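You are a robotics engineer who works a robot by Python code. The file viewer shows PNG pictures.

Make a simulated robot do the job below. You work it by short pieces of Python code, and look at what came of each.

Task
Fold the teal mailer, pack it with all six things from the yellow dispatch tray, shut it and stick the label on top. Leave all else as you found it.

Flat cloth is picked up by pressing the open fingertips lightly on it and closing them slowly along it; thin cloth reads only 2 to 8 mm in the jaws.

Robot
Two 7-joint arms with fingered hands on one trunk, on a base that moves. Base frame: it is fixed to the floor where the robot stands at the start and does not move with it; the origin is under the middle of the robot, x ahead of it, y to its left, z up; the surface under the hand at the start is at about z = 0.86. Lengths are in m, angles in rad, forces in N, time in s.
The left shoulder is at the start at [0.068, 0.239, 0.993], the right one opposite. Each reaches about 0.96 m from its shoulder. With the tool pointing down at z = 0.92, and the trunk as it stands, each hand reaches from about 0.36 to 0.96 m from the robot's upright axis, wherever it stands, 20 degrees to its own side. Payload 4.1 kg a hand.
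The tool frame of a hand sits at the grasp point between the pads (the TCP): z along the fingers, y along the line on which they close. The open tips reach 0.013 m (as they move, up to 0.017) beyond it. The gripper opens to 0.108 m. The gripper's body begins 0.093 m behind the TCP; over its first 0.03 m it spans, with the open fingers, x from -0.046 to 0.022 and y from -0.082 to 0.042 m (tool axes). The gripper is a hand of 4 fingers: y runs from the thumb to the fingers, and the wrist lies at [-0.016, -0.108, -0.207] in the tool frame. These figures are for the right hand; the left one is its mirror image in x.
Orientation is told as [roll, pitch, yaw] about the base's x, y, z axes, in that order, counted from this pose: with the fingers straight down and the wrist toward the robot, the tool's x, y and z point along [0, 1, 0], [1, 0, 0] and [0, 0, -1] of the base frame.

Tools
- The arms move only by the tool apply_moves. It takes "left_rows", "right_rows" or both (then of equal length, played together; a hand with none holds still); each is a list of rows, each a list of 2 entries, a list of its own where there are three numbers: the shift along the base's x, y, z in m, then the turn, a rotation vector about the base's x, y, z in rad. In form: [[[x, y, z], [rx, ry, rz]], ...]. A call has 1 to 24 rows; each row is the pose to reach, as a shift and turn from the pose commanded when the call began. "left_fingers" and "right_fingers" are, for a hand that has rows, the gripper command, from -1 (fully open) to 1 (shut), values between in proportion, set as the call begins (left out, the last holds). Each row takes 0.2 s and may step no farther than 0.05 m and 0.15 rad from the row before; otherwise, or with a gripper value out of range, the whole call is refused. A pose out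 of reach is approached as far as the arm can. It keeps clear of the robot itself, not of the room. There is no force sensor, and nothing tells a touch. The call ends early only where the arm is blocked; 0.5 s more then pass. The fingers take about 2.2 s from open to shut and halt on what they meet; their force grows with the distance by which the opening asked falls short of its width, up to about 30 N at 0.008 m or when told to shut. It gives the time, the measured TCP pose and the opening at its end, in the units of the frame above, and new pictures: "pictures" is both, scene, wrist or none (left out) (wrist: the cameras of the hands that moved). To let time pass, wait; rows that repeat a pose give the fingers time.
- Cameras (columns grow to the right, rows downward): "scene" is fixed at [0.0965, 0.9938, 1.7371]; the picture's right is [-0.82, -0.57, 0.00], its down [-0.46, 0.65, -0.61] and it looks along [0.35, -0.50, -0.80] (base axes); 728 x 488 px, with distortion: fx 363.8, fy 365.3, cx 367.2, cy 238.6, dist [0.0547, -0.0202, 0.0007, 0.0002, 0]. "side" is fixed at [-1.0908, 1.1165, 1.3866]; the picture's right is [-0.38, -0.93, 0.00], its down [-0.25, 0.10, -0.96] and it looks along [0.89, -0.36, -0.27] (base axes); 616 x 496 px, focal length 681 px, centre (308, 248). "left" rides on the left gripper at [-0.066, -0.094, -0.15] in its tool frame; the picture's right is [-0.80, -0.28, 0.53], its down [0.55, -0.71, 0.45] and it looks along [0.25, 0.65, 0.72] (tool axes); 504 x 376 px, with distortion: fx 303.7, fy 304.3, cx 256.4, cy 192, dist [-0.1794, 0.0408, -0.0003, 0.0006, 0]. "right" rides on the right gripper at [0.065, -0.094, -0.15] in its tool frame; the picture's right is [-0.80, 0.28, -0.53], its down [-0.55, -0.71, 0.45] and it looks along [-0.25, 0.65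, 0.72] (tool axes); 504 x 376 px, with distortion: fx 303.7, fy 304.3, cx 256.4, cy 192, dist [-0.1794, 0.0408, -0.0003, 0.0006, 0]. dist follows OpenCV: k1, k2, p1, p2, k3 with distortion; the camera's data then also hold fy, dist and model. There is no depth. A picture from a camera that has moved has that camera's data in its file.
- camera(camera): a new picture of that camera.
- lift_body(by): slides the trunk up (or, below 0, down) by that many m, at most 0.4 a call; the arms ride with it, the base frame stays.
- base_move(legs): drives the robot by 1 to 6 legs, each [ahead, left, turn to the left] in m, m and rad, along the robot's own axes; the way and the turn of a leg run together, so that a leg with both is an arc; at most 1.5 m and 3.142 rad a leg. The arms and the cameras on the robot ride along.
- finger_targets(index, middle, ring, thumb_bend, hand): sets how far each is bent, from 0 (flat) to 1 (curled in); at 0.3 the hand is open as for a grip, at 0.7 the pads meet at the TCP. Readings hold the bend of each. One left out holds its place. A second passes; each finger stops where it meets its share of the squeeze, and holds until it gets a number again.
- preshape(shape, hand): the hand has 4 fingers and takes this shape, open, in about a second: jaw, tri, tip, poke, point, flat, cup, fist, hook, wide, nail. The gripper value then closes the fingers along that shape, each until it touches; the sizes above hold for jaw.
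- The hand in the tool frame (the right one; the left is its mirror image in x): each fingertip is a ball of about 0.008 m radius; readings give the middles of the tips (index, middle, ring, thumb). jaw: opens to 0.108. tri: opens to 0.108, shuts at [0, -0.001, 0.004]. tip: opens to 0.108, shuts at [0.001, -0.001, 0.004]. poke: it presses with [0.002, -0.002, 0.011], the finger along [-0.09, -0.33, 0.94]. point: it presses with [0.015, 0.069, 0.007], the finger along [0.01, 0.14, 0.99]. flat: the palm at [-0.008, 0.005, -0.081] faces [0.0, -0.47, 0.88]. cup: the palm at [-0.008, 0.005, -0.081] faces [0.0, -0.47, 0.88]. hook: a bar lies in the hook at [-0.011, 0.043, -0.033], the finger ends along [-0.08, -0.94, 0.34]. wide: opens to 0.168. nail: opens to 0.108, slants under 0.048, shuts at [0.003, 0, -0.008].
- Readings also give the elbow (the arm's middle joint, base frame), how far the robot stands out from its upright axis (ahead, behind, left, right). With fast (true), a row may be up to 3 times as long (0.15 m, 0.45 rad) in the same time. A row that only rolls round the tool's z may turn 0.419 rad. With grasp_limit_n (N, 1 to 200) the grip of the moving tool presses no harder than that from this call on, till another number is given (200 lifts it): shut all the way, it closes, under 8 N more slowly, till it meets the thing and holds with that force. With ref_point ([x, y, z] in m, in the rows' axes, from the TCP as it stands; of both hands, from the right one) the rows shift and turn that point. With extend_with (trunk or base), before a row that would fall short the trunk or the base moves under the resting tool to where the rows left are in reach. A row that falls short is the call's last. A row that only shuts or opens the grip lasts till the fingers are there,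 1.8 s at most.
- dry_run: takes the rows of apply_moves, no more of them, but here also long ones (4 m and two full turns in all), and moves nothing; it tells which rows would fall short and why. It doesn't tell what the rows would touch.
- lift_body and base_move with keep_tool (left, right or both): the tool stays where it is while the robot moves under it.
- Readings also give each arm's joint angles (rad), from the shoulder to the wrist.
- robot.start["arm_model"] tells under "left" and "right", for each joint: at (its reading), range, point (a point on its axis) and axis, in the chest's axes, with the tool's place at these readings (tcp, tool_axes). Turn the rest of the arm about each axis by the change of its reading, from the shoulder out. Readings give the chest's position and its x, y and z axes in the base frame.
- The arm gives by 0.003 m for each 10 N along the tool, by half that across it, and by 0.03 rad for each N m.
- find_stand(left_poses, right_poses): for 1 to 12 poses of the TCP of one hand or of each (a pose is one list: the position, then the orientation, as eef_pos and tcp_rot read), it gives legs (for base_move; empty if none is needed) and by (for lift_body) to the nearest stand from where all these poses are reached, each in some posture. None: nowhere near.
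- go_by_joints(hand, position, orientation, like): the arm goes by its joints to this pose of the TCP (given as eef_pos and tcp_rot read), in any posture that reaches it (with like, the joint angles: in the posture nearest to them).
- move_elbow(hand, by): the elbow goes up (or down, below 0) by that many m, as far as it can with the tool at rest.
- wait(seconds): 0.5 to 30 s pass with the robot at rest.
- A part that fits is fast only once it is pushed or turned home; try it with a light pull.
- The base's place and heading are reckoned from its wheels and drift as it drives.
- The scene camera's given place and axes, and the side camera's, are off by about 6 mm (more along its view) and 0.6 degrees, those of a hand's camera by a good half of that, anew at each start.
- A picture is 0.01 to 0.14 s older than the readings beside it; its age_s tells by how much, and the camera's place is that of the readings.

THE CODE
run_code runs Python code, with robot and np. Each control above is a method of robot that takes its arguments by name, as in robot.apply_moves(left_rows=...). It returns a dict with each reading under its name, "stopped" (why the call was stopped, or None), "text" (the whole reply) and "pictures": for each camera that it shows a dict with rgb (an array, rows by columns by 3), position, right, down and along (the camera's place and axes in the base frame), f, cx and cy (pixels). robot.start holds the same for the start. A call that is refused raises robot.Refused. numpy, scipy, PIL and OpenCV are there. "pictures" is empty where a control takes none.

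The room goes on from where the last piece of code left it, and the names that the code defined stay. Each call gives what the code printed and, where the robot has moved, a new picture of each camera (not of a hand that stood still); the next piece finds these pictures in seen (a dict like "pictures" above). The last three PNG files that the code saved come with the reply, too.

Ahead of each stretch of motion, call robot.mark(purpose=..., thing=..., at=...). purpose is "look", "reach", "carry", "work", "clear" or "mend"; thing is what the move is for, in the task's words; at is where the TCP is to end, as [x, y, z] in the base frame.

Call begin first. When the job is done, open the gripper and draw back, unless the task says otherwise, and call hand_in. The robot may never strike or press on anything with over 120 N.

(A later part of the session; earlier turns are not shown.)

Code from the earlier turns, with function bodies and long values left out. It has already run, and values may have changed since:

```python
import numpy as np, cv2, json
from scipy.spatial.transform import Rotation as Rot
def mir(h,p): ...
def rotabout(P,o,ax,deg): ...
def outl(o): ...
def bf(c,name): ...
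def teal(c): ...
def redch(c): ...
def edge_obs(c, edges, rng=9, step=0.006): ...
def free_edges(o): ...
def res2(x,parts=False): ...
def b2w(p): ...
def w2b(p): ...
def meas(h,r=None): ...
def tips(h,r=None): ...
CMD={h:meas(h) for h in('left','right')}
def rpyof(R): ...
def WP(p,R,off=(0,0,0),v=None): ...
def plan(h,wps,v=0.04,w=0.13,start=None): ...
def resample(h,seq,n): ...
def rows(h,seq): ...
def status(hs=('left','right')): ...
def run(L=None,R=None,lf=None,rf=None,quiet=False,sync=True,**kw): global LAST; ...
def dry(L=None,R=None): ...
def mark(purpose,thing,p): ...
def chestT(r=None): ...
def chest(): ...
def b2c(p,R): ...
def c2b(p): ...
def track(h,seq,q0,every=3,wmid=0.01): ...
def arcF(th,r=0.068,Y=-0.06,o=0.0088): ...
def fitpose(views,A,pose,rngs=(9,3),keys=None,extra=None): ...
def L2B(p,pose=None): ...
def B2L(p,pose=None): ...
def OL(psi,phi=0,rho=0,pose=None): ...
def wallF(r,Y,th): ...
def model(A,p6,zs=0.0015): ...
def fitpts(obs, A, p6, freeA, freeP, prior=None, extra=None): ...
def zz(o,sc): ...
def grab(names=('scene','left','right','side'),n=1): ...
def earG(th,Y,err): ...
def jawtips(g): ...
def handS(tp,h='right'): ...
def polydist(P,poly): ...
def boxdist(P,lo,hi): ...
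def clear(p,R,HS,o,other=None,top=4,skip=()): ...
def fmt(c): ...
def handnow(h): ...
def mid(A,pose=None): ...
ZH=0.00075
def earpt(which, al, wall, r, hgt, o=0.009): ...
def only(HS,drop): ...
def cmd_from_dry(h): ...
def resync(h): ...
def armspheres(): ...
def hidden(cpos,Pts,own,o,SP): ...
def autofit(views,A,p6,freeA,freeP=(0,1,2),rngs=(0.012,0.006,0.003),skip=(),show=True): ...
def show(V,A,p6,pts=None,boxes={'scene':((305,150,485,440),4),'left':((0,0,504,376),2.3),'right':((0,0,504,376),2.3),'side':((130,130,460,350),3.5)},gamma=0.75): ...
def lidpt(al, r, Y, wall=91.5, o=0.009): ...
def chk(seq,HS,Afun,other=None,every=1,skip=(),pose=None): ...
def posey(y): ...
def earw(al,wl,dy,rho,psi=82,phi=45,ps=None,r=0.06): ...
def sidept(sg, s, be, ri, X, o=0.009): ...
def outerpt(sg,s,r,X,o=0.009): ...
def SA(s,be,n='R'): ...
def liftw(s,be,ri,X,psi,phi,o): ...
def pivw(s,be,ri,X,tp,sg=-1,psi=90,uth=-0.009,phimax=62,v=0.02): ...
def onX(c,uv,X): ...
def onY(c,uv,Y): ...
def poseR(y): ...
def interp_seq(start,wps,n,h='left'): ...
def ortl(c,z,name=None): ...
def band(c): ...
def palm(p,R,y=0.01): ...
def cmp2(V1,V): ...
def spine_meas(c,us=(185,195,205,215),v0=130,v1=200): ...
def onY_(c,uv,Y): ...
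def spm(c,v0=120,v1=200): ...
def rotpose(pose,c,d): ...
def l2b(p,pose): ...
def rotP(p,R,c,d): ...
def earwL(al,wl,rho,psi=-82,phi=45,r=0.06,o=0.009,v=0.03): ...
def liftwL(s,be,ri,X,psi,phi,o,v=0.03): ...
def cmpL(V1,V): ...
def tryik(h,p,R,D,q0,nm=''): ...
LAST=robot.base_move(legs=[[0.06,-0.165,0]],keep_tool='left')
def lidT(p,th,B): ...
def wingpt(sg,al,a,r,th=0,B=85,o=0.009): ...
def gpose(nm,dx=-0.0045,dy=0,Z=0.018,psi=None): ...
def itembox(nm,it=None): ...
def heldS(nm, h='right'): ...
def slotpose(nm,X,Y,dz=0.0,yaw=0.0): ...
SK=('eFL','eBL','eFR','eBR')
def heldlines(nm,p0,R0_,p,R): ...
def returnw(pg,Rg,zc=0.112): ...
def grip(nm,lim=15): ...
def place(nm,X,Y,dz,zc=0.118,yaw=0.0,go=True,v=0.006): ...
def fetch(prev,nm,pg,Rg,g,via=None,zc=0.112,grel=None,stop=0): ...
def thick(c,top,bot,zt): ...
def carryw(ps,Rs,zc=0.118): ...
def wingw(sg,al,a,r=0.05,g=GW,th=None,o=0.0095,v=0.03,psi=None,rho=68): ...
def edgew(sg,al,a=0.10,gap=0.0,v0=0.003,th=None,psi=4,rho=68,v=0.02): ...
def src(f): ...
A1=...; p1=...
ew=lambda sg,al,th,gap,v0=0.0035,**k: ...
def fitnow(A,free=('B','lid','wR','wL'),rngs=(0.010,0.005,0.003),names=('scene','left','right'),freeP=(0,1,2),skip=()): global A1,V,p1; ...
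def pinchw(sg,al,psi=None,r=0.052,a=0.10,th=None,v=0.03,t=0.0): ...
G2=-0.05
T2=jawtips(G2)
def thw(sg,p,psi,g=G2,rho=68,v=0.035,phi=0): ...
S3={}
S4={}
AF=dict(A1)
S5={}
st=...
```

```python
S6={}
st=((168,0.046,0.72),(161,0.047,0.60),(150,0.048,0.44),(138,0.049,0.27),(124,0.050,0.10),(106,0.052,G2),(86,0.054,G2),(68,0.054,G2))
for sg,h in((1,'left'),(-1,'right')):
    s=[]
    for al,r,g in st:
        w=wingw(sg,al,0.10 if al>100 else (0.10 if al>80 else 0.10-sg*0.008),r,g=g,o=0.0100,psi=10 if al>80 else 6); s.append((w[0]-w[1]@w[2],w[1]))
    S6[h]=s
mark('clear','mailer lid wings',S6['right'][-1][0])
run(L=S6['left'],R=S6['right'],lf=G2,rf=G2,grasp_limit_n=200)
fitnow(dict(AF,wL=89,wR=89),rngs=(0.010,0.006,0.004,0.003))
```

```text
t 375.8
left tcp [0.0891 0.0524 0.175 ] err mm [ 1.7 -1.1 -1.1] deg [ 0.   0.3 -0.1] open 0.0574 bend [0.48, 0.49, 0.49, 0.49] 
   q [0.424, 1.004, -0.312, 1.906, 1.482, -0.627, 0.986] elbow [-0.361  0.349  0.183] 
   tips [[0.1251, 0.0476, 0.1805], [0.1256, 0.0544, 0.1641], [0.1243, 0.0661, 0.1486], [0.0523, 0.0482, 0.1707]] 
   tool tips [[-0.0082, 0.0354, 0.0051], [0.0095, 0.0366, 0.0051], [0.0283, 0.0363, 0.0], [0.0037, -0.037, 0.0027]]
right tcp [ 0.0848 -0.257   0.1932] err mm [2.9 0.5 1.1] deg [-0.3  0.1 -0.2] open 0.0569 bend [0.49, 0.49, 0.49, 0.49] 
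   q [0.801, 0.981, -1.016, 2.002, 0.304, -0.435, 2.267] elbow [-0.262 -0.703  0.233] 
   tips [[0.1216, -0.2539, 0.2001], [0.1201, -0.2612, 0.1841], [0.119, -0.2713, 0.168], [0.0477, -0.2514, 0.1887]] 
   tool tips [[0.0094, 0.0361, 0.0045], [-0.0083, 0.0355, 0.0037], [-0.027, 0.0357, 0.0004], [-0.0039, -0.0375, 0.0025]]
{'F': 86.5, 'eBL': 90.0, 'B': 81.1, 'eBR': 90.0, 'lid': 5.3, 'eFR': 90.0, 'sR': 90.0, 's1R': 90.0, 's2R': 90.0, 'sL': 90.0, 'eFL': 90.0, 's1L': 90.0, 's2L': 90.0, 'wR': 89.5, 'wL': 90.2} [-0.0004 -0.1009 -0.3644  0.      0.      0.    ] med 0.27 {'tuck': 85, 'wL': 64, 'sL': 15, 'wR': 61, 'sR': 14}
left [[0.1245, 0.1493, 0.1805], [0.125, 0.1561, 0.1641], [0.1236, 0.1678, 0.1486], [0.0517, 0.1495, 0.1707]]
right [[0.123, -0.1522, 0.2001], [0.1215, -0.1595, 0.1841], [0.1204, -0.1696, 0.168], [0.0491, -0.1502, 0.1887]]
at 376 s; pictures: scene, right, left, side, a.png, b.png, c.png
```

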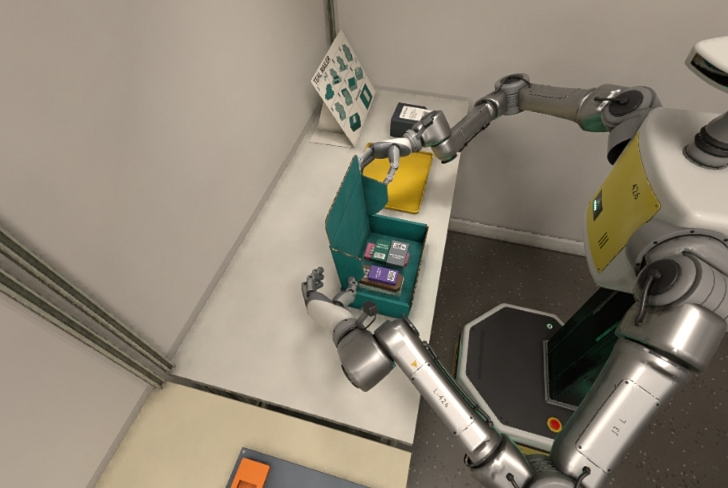

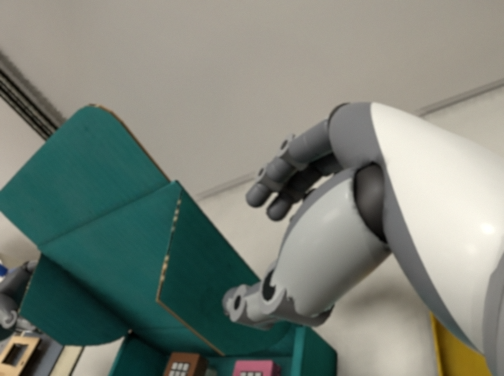

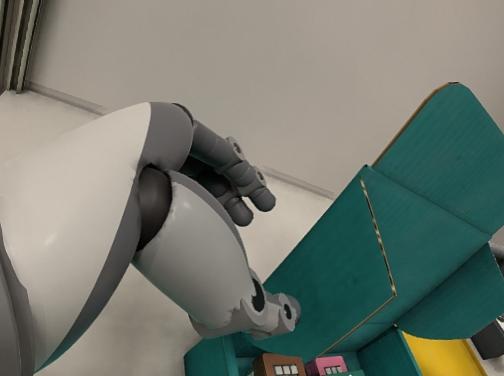

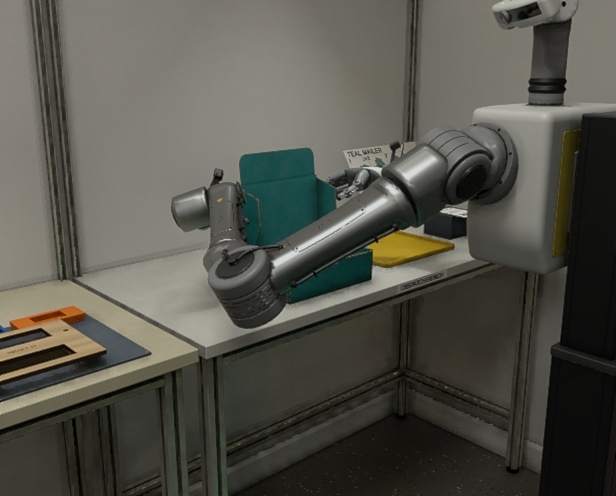

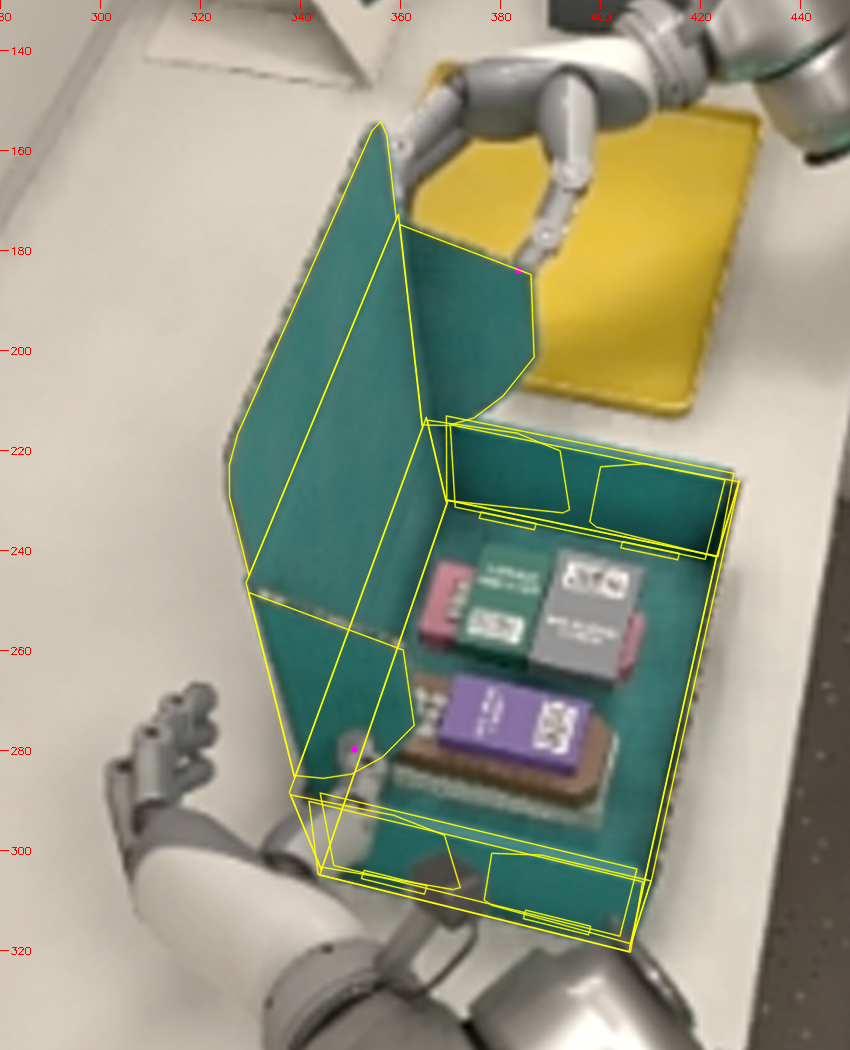

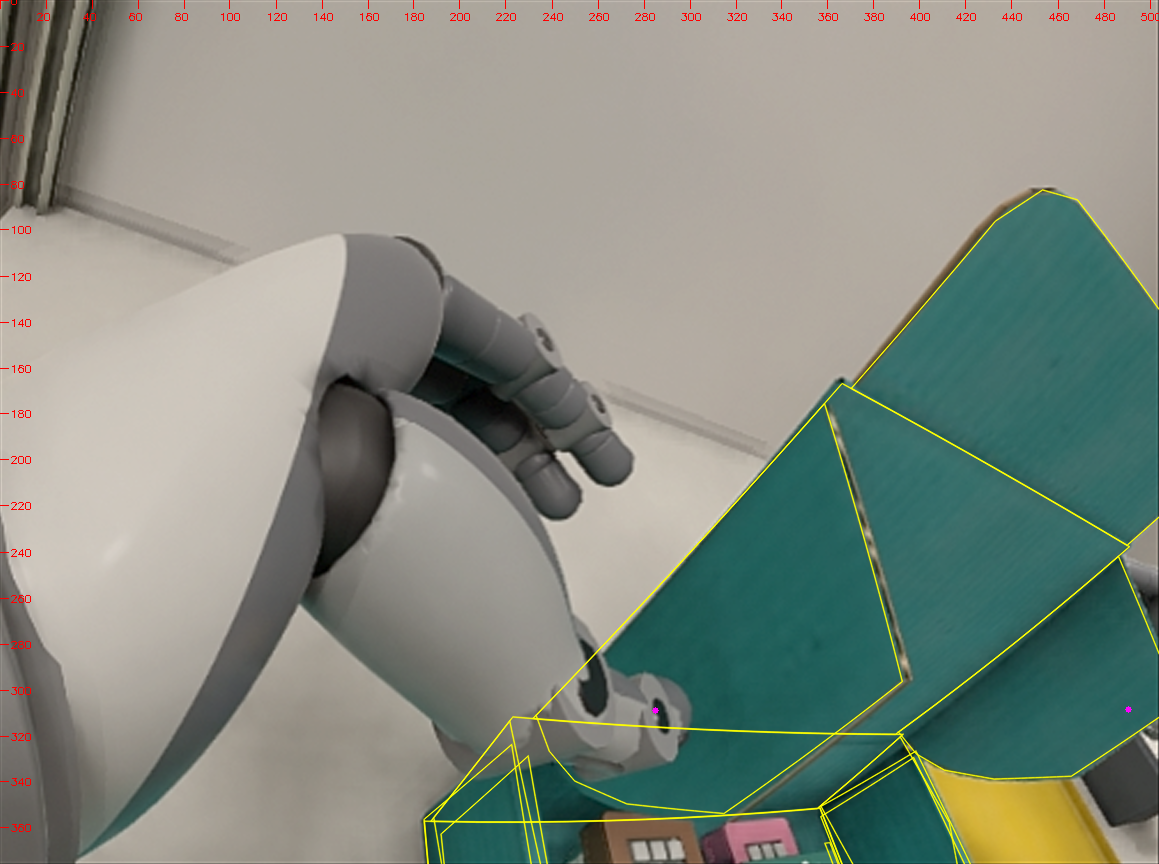

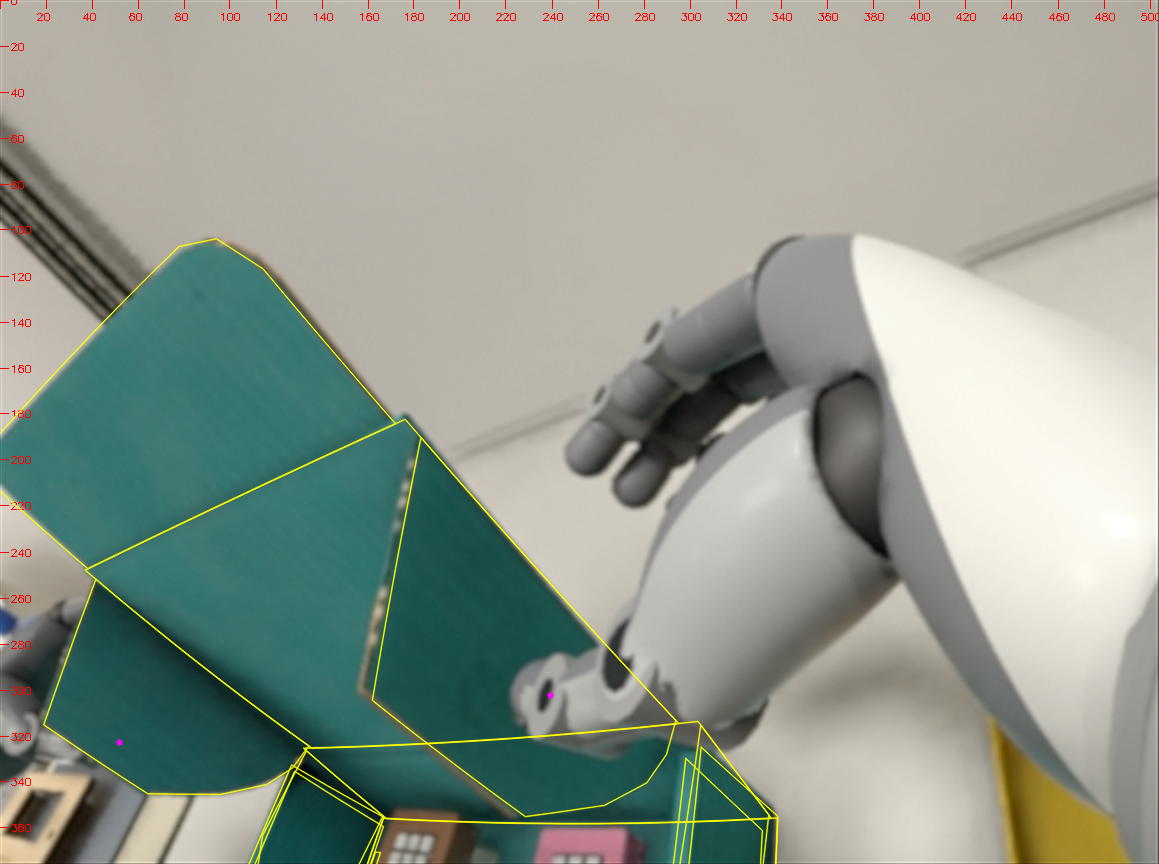

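```python
AF=dict(A1); POSE=np.array([-0.001,-0.1008,-0.5]); AF['B']=81.5; AF['lid']=5.0; AF['tuck']=0
def tuckpt(d,o,tau,th,B,y=0.0):
    return lidT(rotabout(np.array([0.326+d,y,ZH-o]),np.array([0.326,0,ZH]),[0,-1,0],tau),th,B)
YT=0.012
def tpin(tau,phi,d=0.052,th=None,v=0.035):
    th=AF['lid'] if th is None else th
    return WP(L2B(tuckpt(d,0.0013,tau,th,AF['B'],YT)),OL(0,phi),(0,0,0.003),v=v)
xt=tuckpt(0.052,0.0013,0,AF['lid'],AF['B']); print(xt)
sR=plan('right',[WP(L2B((0.091,-0.160,0.232)),OL(-3,0,54)),WP(L2B((0.099,-0.145,0.272)),OL(0,0,39)),WP(L2B((0.104,-0.10,0.292)),OL(0,0,24)),WP(L2B((0.107,-0.04,0.296)),OL(0,0,9)),tpin(0,-2)],v=0.04,w=0.14)
TL=T2[3]*[-1,1,1]
def lth(p,psi,rho=68,v=0.04): return WP(L2B(p),OL(psi,0,-rho),TL,v=v)
sL=plan('left',[lth((0.085,0.158,0.15),0),lth((0.118,0.148,0.11),-6),lth((0.122,0.11,0.075),-11),lth((0.114,0.07,0.055),-15),lth((0.1055,0.04,0.05),-16,v=0.03)],w=0.14)
print(len(sL),len(sR))
o=mid(AF)
for p,R in sR: print('R',B2L(p).round(3),fmt(clear(p,R,handS(T2,'right'),o,top=3,skip=SK)))
for p,R in sL: print('L',B2L(p).round(3),fmt(clear(p,R,handS(T2,'left'),o,top=5,skip=SK)))
qR=track('right',sR,LAST['right_joint angles']); qL=track('left',sL,LAST['left_joint angles'])
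sA=plan('right',[tpin(t,ph) for t,ph in((8,5),(16,13),(24,21),(32,29),(40,36),(48,42),(56,48),(63,53))],w=0.145,start=sR[-1])
print('fold'); qA=track('right',sA,qR,every=2)
dry(L=resample('left',sL,len(sR))+[sL[-1]]*len(sA),R=sR+sA)
```

```text
[0.1102 0.     0.2932]
10 10
R [ 0.088 -0.158  0.212] wR/thT:24 lid/idxT:29 tuck/idxT:39
R [ 0.091 -0.16   0.232] wR/thT:28 lid/idxT:31 tuck/idxT:34
R [ 0.095 -0.152  0.252] tuck/idxT:28 lid/idxT:29 wR/thT:30
R [ 0.099 -0.145  0.272] tuck/idxT:24 lid/idxT:37 wR/thT:41
R [ 0.102 -0.122  0.282] tuck/idxT:20 lid/midT:37 wR/midT:43
R [ 0.104 -0.1    0.292] tuck/idxT:22 lid/ringT:44 wR/ringT:50
R [ 0.105 -0.07   0.294] tuck/idxT:24 lid/ringT:49 wR/ringT:59
R [ 0.107 -0.04   0.296] tuck/idxT:25 lid/thT:53 wR/ringT:79
R [ 0.109 -0.014  0.296] tuck/thP:26 lid/thT:53 wR/ringT:98
R [0.11  0.012 0.296] tuck/thP:24 lid/thT:53 wL/idxT:114
L [0.104 0.157 0.165] wL/thT:25 lid/thT:38 sL/thT:76 B/ringT:77 tuck/idxT:77
L [0.121 0.159 0.155] wL/thT:28 lid/thT:31 sL/thT:66 iL/thT:69 B/thT:69
L [0.137 0.152 0.135] lid/thT:23 wL/thT:23 sL/thT:48 B/thT:48 iL/thT:52
L [0.154 0.146 0.115] lid/thT:25 wL/thT:25 B/thT:34 sL/thT:39 iL/thT:44
L [0.156 0.125 0.097] wL/thT:16 lid/thT:16 B/thT:19 sL/thT:29 iL/thT:33
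L [0.157 0.104 0.08 ] lid/thD:18 wL/thD:18 B/thT:18 sL/thP:29 iL/thP:33
L [0.153 0.083 0.07 ] B/thP:15 lid/thP:15 wL/thP:16 sL/thP:30 iL/thP:32
L [0.149 0.062 0.06 ] B/thP:13 lid/thP:14 wL/thB:15 table/ringT:26 sL/thB:29
L [0.145 0.047 0.057] B/thT:9 lid/thP:11 wL/thB:15 table/ringT:23 sL/thB:31
L [0.14  0.031 0.055] B/thT:5 lid/thB:8 wL/thB:15 table/ringT:21 sL/wrist:31
0 e0.000 [ 0.97  1.05 -1.13  2.03  0.47 -0.48  2.18] mg 0.49 elb [-0.24 -0.71  0.29] wr [-0.04 -0.44  0.3 ]
3 e0.000 [ 1.48  1.08 -1.39  2.02  0.99 -0.71  1.83] mg 0.50 elb [-0.2  -0.68  0.43] wr [-0.01 -0.39  0.42]
6 e0.000 [ 1.75  0.79 -1.46  1.85  1.17 -1.11  1.69] mg 0.67 elb [-0.15 -0.56  0.49] wr [-0.   -0.25  0.49]
9 e0.000 [ 1.9   0.45 -1.5   1.51  1.32 -1.34  1.52] mg 0.67 elb [-0.13 -0.42  0.51] wr [ 0.01 -0.11  0.51]
0 e0.000 [ 0.47  0.98 -0.31  1.78  1.64 -0.67  0.79] mg 0.73 elb [-0.34  0.34  0.18] wr [-0.01  0.25  0.23]
3 e0.000 [ 0.64  0.78 -0.29  1.36  1.84 -0.93  0.36] mg 1.02 elb [-0.27  0.28  0.17] wr [0.07 0.25 0.18]
6 e0.000 [ 0.69  0.63 -0.31  1.24  1.83 -1.01  0.22] mg 1.00 elb [-0.25  0.23  0.15] wr [0.09 0.2  0.13]
9 e0.000 [ 0.67  0.56 -0.34  1.28  1.77 -0.99  0.24] mg 0.97 elb [-0.25  0.2   0.13] wr [0.09 0.15 0.12]
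fold
0 e0.000 [ 1.9   0.48 -1.54  1.64  1.18 -1.34  1.66] mg 0.67 elb [-0.13 -0.43  0.51] wr [-0.02 -0.1   0.49]
2 e0.000 [ 1.89  0.5  -1.63  1.85  0.83 -1.43  1.93] mg 0.58 elb [-0.13 -0.44  0.51] wr [-0.09 -0.1   0.45]
4 e0.000 [ 1.84  0.46 -1.72  1.95  0.51 -1.61  2.09] mg 0.40 elb [-0.13 -0.43  0.49] wr [-0.14 -0.1   0.39]
6 e0.000 [ 1.78  0.4  -1.8   1.97  0.26 -1.78  2.16] mg 0.23 elb [-0.12 -0.42  0.45] wr [-0.16 -0.1   0.33]
7 e0.000 [ 1.74  0.37 -1.83  1.96  0.15 -1.85  2.17] mg 0.16 elb [-0.12 -0.41  0.44] wr [-0.17 -0.1   0.31]
every row is in reach
left fingertips at the last pose, as now bent (base frame): [[0.533, 0.584, 0.921], [0.533, 0.592, 0.904], [0.532, 0.602, 0.889], [0.46, 0.586, 0.91]]
right fingertips at the last pose, as now bent (base frame): [[0.448, 0.562, 1.157], [0.454, 0.545, 1.157], [0.457, 0.527, 1.159], [0.41, 0.534, 1.099]]
at 376 s; pictures: scene, side
```

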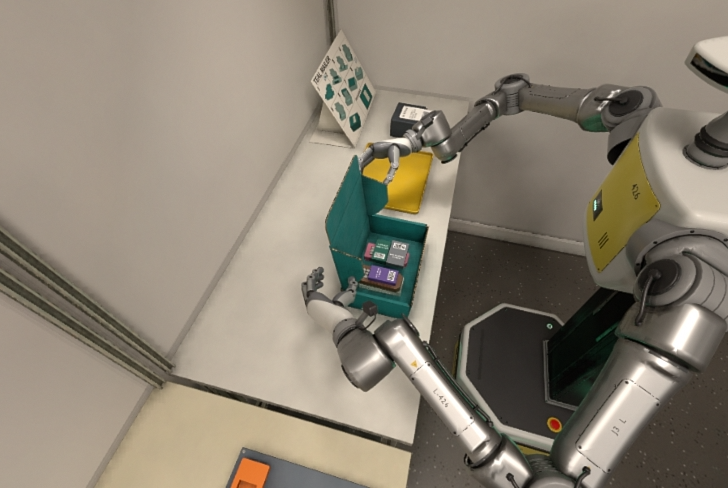

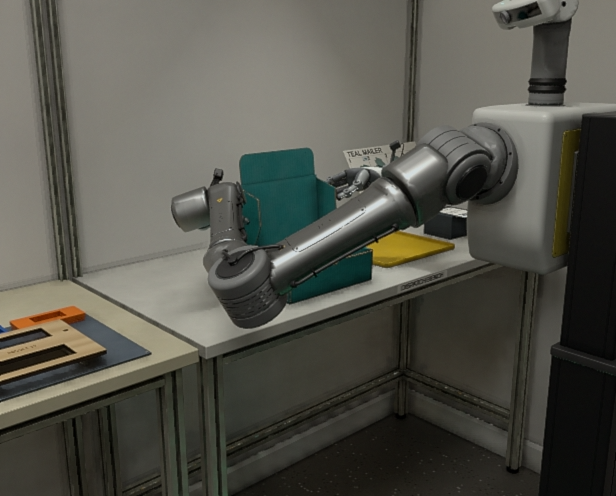

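```python
mark('reach','mailer tuck flap',sR[-1][0])
ok=run(L=sL,R=sR)
fitnow(dict(AF),free=('B','lid','wR','wL','tuck'),rngs=(0.006,0.004,0.003),names=('scene','side','right'))
print(fmt(clear(*meas('right'),handS(T2,'right'),mid(A1,p1[:3]),top=3,skip=SK)), tuckpt(0.052,0.0013,A1['tuck'],A1['lid'],A1['B']))
```

```text
t 379.0
left tcp [ 0.1385 -0.0687  0.0541] err mm [-1.1  1.9 -0.5] deg [-0.1  0.1  0.1] open 0.0575 bend [0.48, 0.49, 0.49, 0.49] 
   q [0.689, 0.604, -0.412, 1.295, 1.834, -0.935, 0.236] elbow [-0.248  0.215  0.138] 
   tips [[0.1702, -0.0862, 0.0597], [0.1732, -0.0802, 0.0433], [0.1762, -0.0689, 0.0278], [0.1026, -0.0593, 0.0497]] 
   tool tips [[-0.0082, 0.0354, 0.0051], [0.0095, 0.0366, 0.0051], [0.0283, 0.0363, 0.0], [0.0037, -0.037, 0.0027]]
right tcp [ 0.1105 -0.086   0.2964] err mm [1.1 3.8 0.2] deg [-0.1 -0.2 -0. ] open 0.0571 bend [0.49, 0.49, 0.49, 0.49] 
   q [1.995, 0.469, -1.641, 1.536, 1.407, -1.23, 1.566] elbow [-0.149 -0.41   0.546] 
   tips [[0.1465, -0.0769, 0.2908], [0.1458, -0.0946, 0.2916], [0.1459, -0.1133, 0.2949], [0.0729, -0.0895, 0.2951]] 
   tool tips [[0.0094, 0.0361, 0.0045], [-0.0083, 0.0355, 0.0037], [-0.027, 0.0357, 0.0004], [-0.0039, -0.0375, 0.0025]]
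{'F': 86.5, 'eBL': 90.0, 'B': 79.7, 'eBR': 90.0, 'lid': 6.9, 'eFR': 90.0, 'sR': 90.0, 's1R': 90.0, 's2R': 90.0, 'sL': 90.0, 'eFL': 90.0, 's1L': 90.0, 's2L': 90.0, 'wR': 90.0, 'wL': 88.8, 'tuck': 1.0} [-0.0005 -0.1023  0.0907  0.      0.      0.    ] med 0.26 {'tuck': 86, 'wL': 49, 'sL': 9, 'wR': 35, 'sR': 7}
left [[0.1707, 0.0158, 0.0597], [0.1737, 0.0218, 0.0433], [0.1767, 0.0331, 0.0278], [0.1032, 0.0428, 0.0497]]
right [[0.1471, 0.0251, 0.2908], [0.1463, 0.0074, 0.2916], [0.1464, -0.0113, 0.2949], [0.0734, 0.0126, 0.2951]]
tuck/thP:25 lid/thT:54 wL/idxT:111 [0.1116 0.     0.2929]
at 379 s; pictures: scene, right, left, side, a.png, b.png, c.png
```

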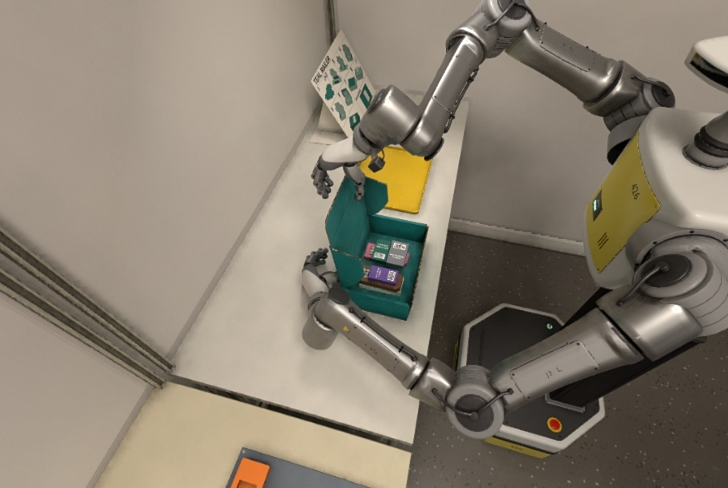

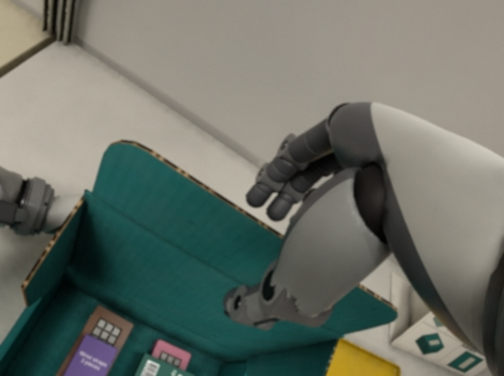

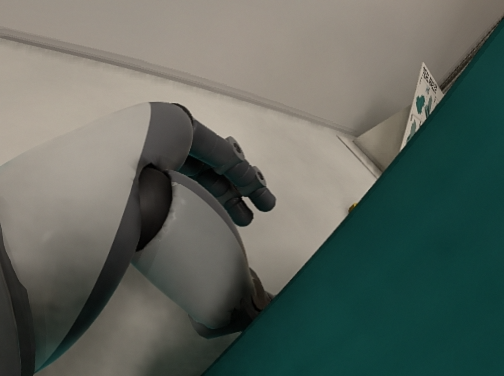

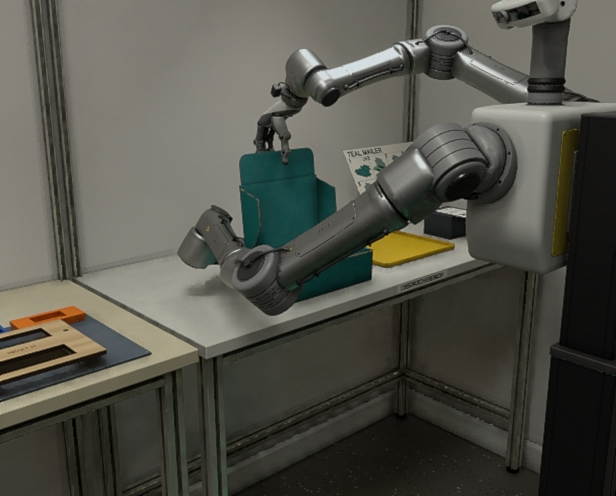

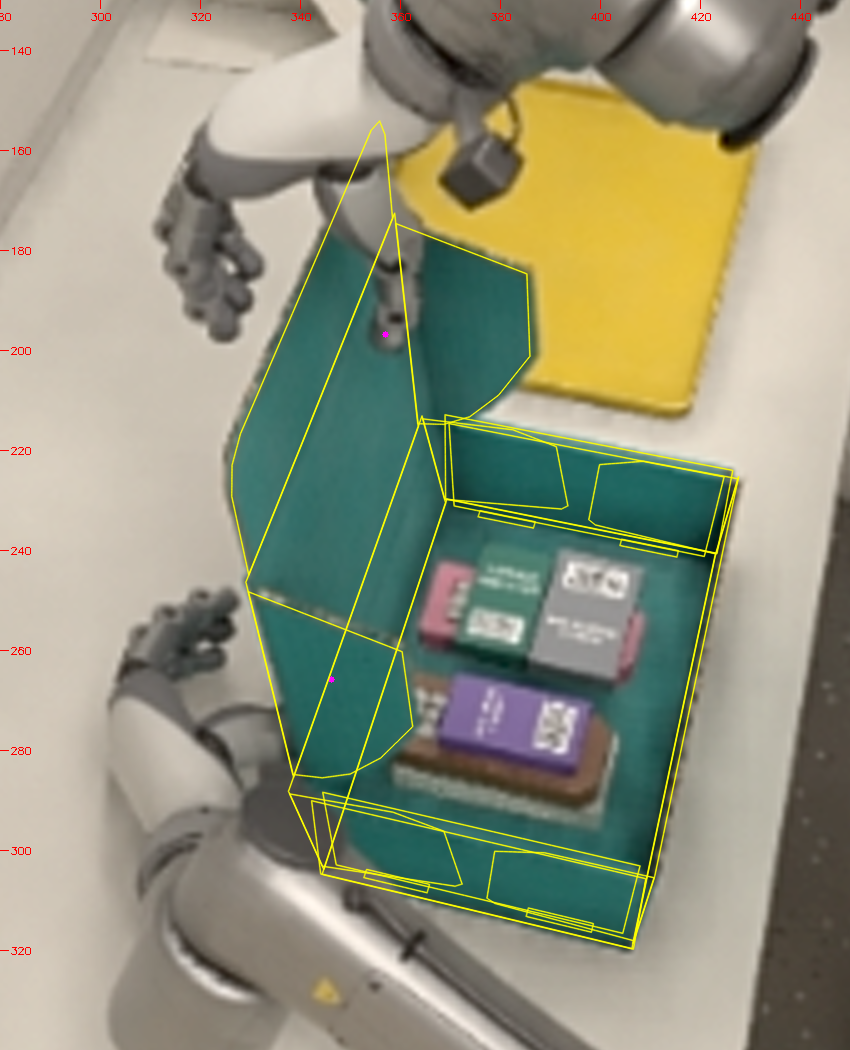

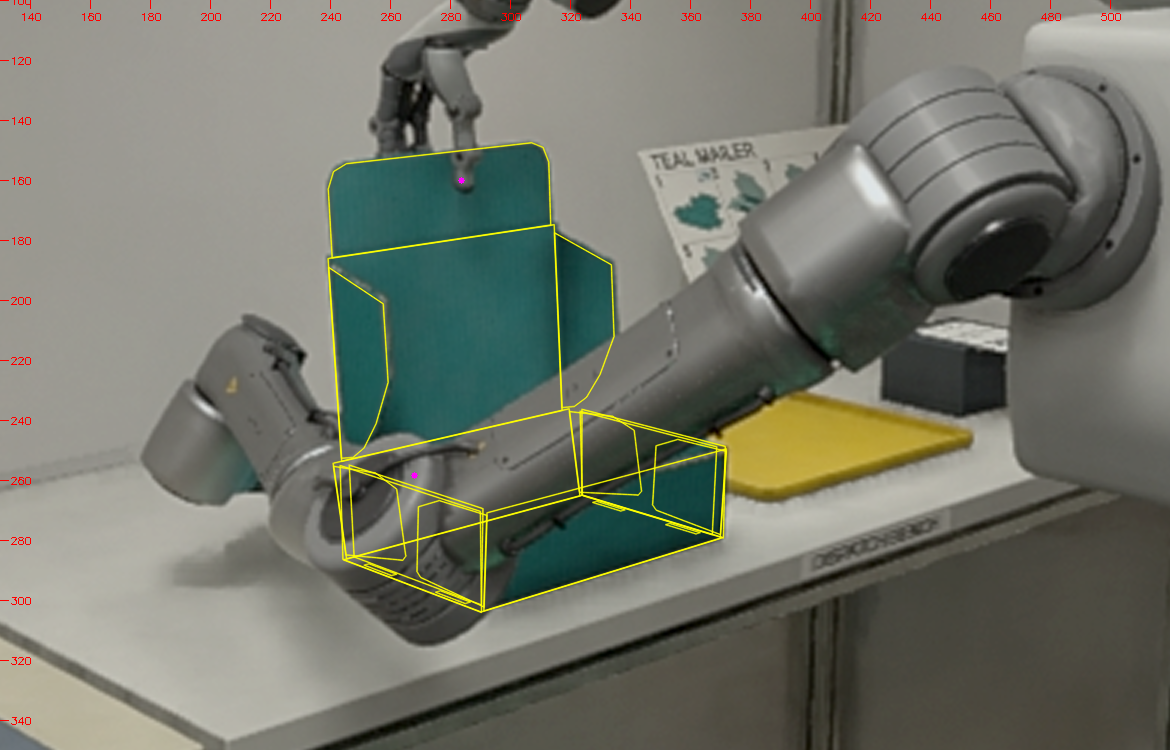

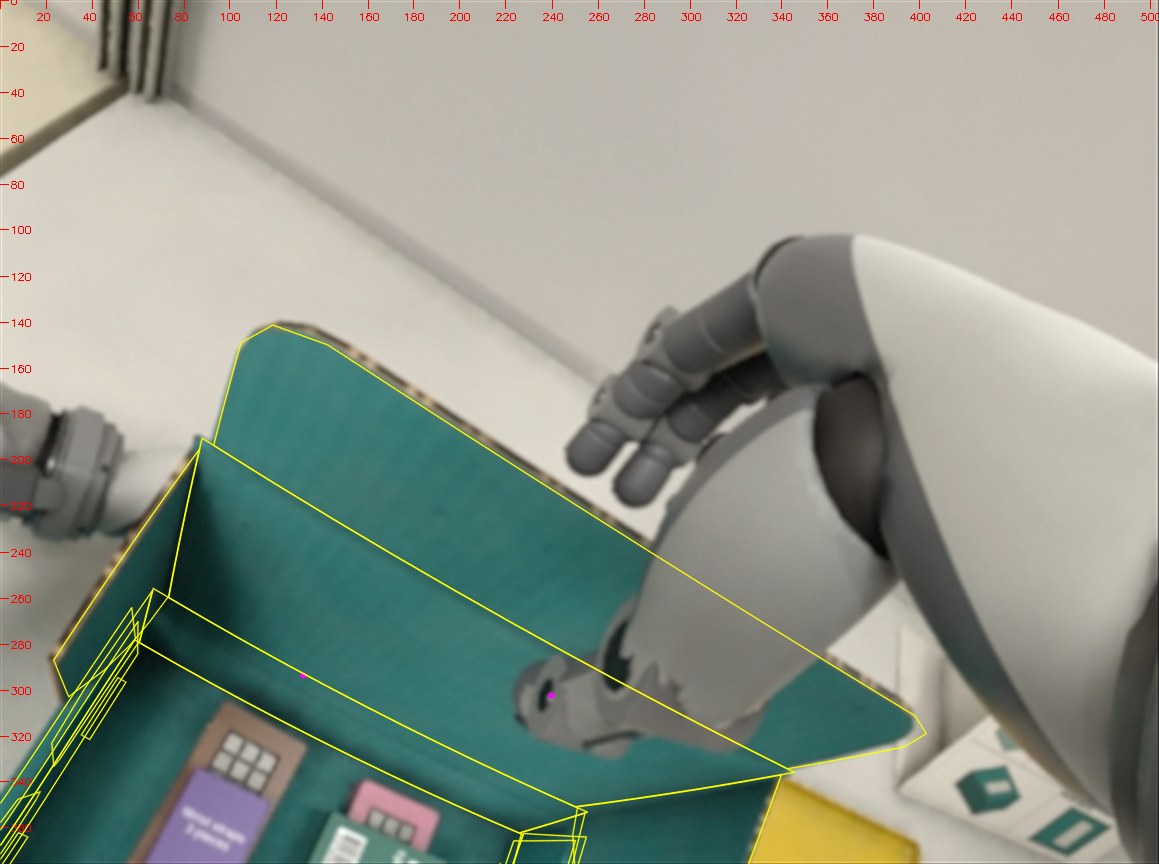

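```python
RT=Rot.from_euler('z',-3,degrees=True).as_matrix()
def tpin2(tau,phi):
    w=tpin(tau,phi); return (w[0],w[1]@RT,w[2],w[3])
mark('work','mailer tuck flap',sA[-1][0])
run(R=[CMD['right']],rf=1,grasp_limit_n=26)
if LAST['right_opening']<0.006:
    sA=plan('right',[tpin2(t,ph) for t,ph in((7,5),(15,13),(23,21),(31,29),(39,36),(47,42),(55,48),(62,53))],w=0.145)
    run(R=sA)
    fitnow(dict(AF,tuck=58),free=('B','lid','wR','wL','tuck'),rngs=(0.010,0.006,0.004,0.003),names=('scene','side','right'))
```

```text
t 382.9
right tcp [ 0.1112 -0.0888  0.295 ] err mm [ 1.8  1.  -1.2] deg [-0.2 -0.2  0.3] open 0.0 bend [0.71, 0.71, 0.71, 0.68] 
   q [1.995, 0.473, -1.639, 1.541, 1.408, -1.229, 1.559] elbow [-0.147 -0.415  0.547] 
   tips [[0.1157, -0.0819, 0.2921], [0.115, -0.0998, 0.2906], [0.1154, -0.1165, 0.2955], [0.1007, -0.087, 0.293]] 
   tool tips [[0.0069, 0.0046, 0.0027], [-0.011, 0.004, 0.0043], [-0.0277, 0.0043, -0.0005], [0.0017, -0.0104, 0.0023]]
t 385.0
right tcp [ 0.0567 -0.0889  0.276 ] err mm [-2.1  0.4  4.5] deg [ 0.4 -0.5  0.2] open 0.0 bend [0.7, 0.7, 0.71, 0.68] 
   q [1.96, 0.368, -2.025, 2.023, 0.3, -1.768, 2.379] elbow [-0.139 -0.384  0.513] 
   tips [[0.0632, -0.0747, 0.2779], [0.0648, -0.103, 0.2778], [0.0596, -0.1164, 0.2807], [0.0527, -0.0877, 0.269]] 
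   tool tips [[0.014, 0.006, 0.0041], [-0.0143, 0.0057, 0.0054], [-0.0277, 0.0043, -0.0005], [0.0016, -0.0079, 0.0009]]
{'F': 86.5, 'eBL': 90.0, 'B': 78.7, 'eBR': 90.0, 'lid': 11.4, 'eFR': 90.0, 'sR': 90.0, 's1R': 90.0, 's2R': 90.0, 'sL': 90.0, 'eFL': 90.0, 's1L': 90.0, 's2L': 90.0, 'wR': 87.2, 'wL': 86.0, 'tuck': 51.3} [ 0.002  -0.1046 -0.957   0.      0.      0.    ] med 0.29 {'tuck': 67, 'wL': 47, 'sL': 9, 'wR': 7, 'sR': 7}
left [[0.1678, 0.0206, 0.06], [0.1707, 0.0266, 0.0435], [0.1736, 0.038, 0.028], [0.1004, 0.0461, 0.05]]
right [[0.0607, 0.0309, 0.2779], [0.0628, 0.0027, 0.2778], [0.0578, -0.0109, 0.2807], [0.0504, 0.0178, 0.269]]
at 385 s; pictures: scene, right, side, a.png, b.png, c.png
```

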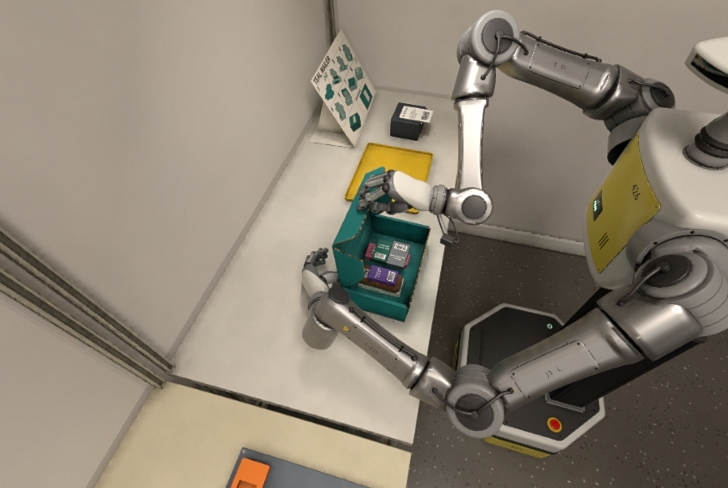

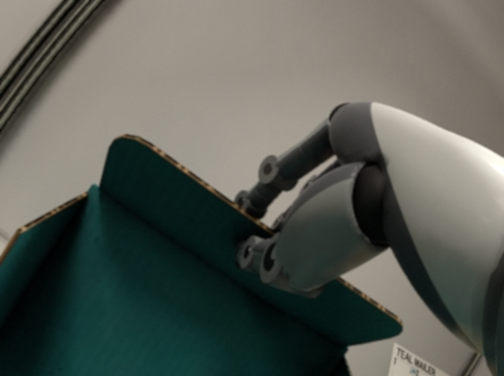

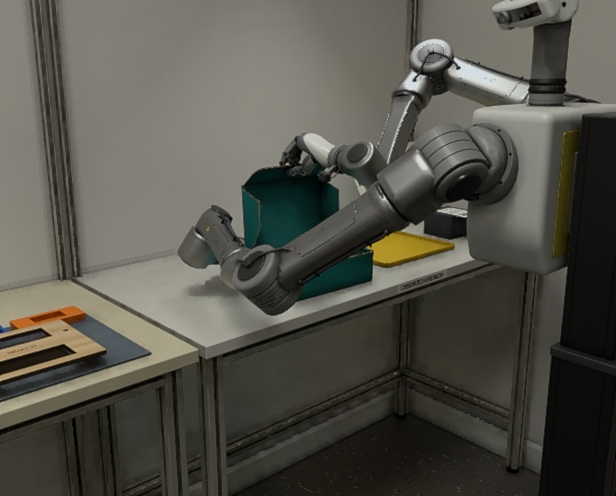

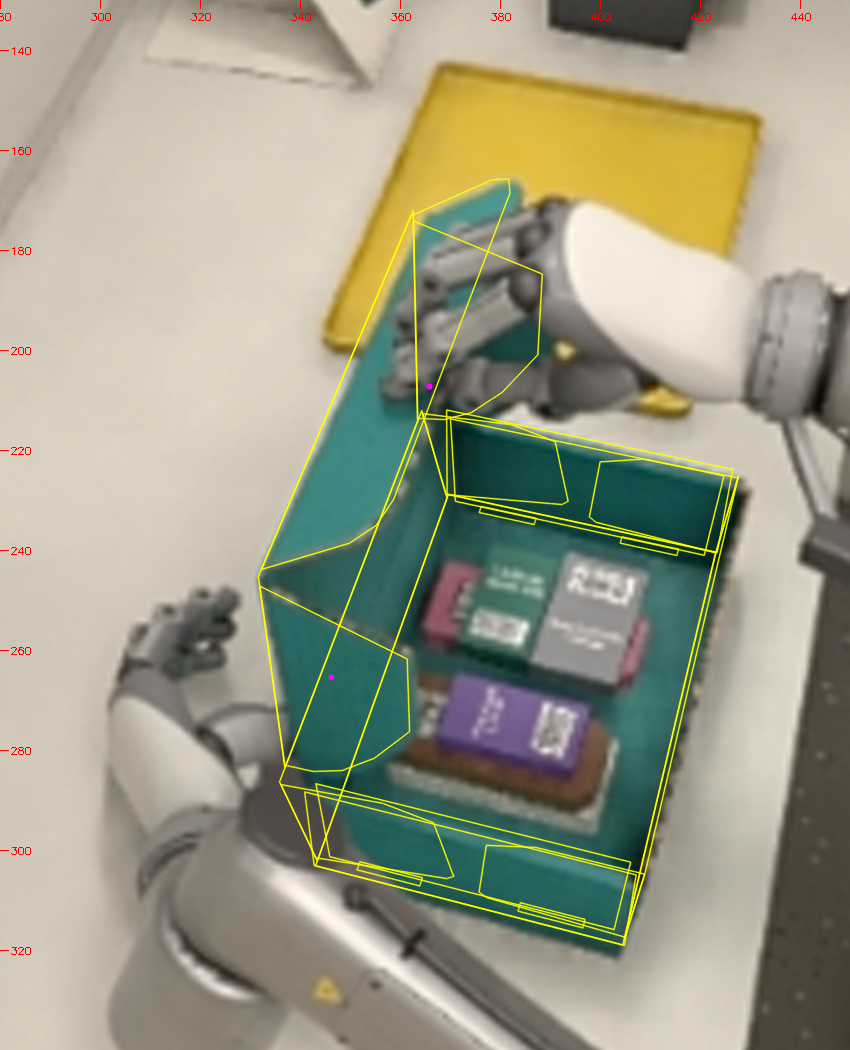

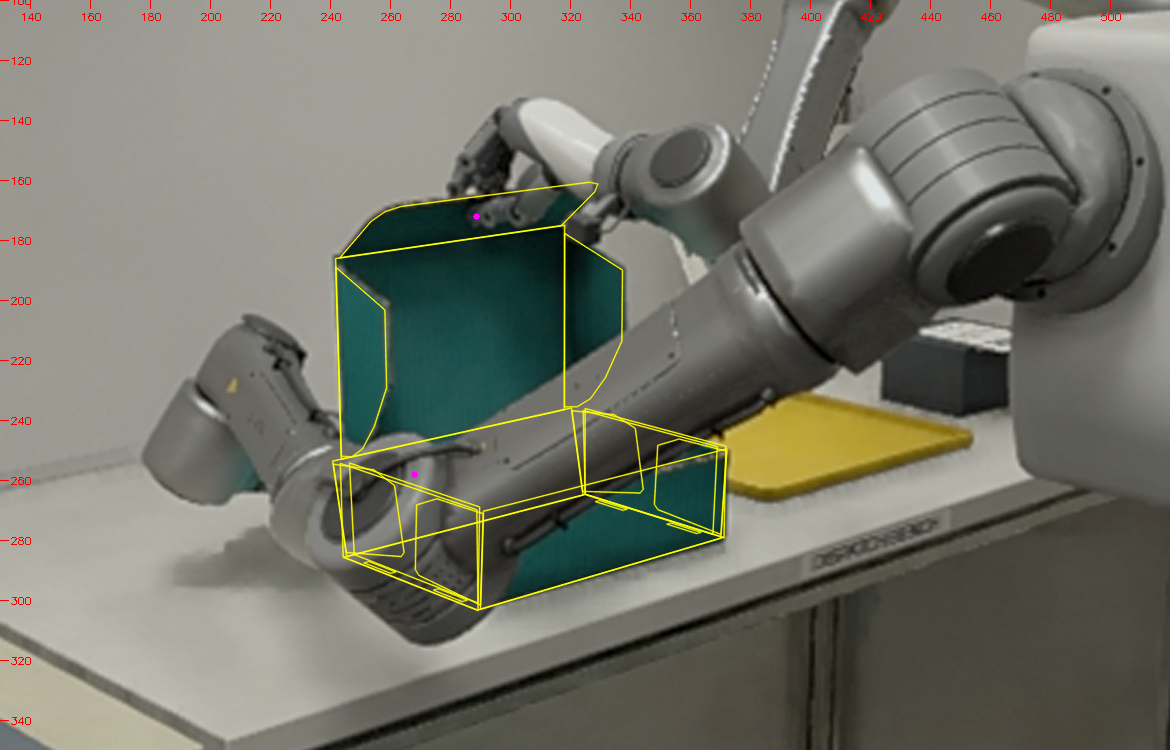

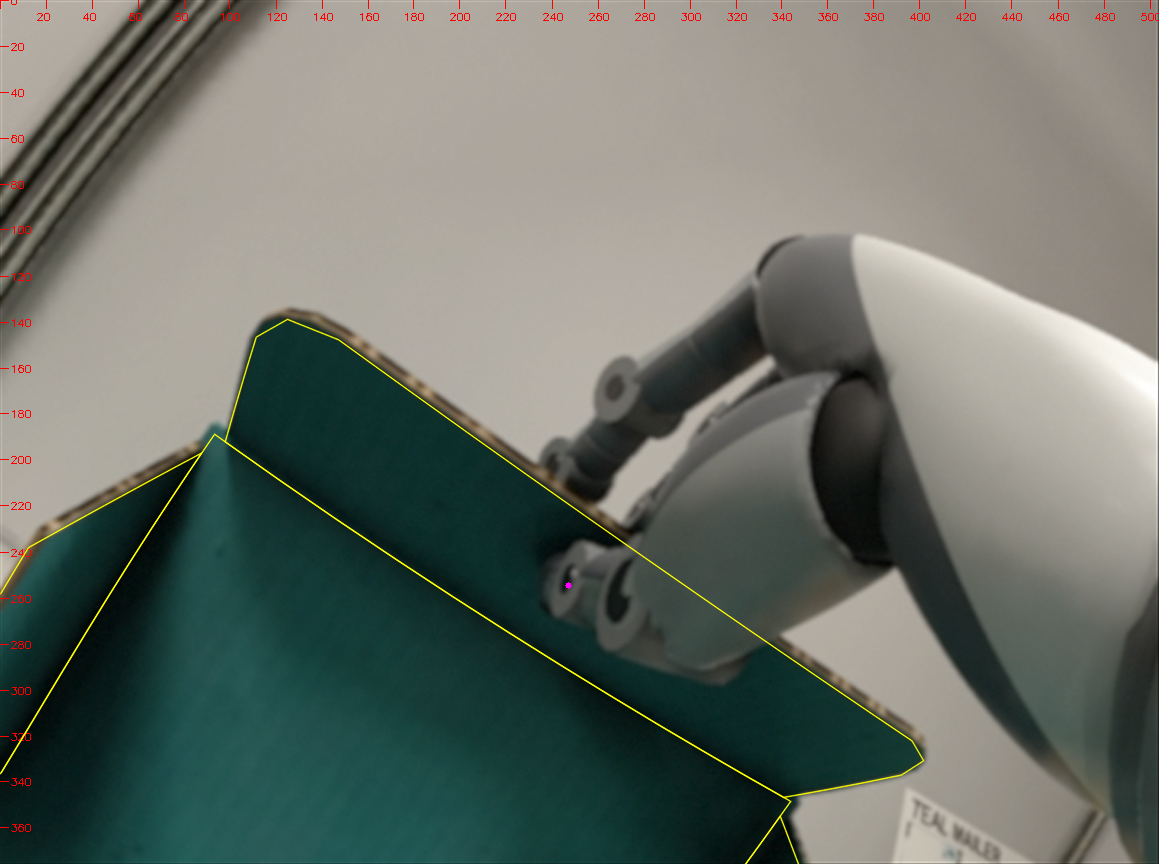

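```python
def tpin3(tau,phi,th):
    w=tpin(tau,phi,th=th); return (w[0],w[1]@RT,w[2],w[3])
sB=plan('right',[tpin3(61,55.5,2.0),tpin3(68,58,-1.0)],w=0.145)
for p,R in sB: print(B2L(p).round(4))
q=track('right',sB,LAST['right_joint angles'],every=1)
mark('work','mailer tuck flap',sB[-1][0])
run(R=sB)
fitnow(dict(AF,tuck=66,lid=0,B=81),free=('B','lid','wR','wL','tuck'),rngs=(0.008,0.006,0.004,0.003),names=('scene','side','right'))
```

```text
[0.0702 0.012  0.2736]
[0.0766 0.012  0.2693]
0 e0.000 [ 1.91  0.36 -2.02  1.96  0.24 -1.77  2.34] mg 0.24 elb [-0.13 -0.39  0.49] wr [-0.16 -0.11  0.3 ]
1 e0.000 [ 1.86  0.35 -2.02  1.92  0.17 -1.79  2.31] mg 0.22 elb [-0.12 -0.39  0.47] wr [-0.16 -0.11  0.29]
t 385.9
right tcp [ 0.0757 -0.0891  0.2737] err mm [0.1 0.4 4.4] deg [-0.  -0.6 -0.1] open 0.0 bend [0.7, 0.7, 0.71, 0.68] 
   q [1.948, 0.335, -2.086, 1.955, 0.234, -1.792, 2.405] elbow [-0.135 -0.374  0.5  ] 
   tips [[0.0825, -0.076, 0.2768], [0.0824, -0.0989, 0.2757], [0.0801, -0.1161, 0.2786], [0.0723, -0.0879, 0.2664]] 
   tool tips [[0.0128, 0.0068, 0.0041], [-0.01, 0.0047, 0.0047], [-0.0273, 0.0052, 0.0014], [0.0016, -0.0079, 0.0009]]
{'F': 86.5, 'eBL': 90.0, 'B': 79.1, 'eBR': 90.0, 'lid': 4.5, 'eFR': 90.0, 'sR': 90.0, 's1R': 90.0, 's2R': 90.0, 'sL': 90.0, 'eFL': 90.0, 's1L': 90.0, 's2L': 90.0, 'wR': 87.5, 'wL': 86.6, 'tuck': 59.2} [ 0.002  -0.1035 -1.0097  0.      0.      0.    ] med 0.26 {'tuck': 73, 'wL': 47, 'sL': 9, 'wR': 6, 'sR': 6}
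left [[0.1676, 0.0198, 0.0603], [0.1705, 0.0259, 0.0438], [0.1733, 0.0373, 0.0283], [0.1002, 0.0452, 0.0503]]
right [[0.08, 0.0289, 0.2768], [0.0802, 0.006, 0.2757], [0.0783, -0.0112, 0.2786], [0.07, 0.0169, 0.2664]]
at 386 s; pictures: scene, right, side, a.png, b.png, c.png
```

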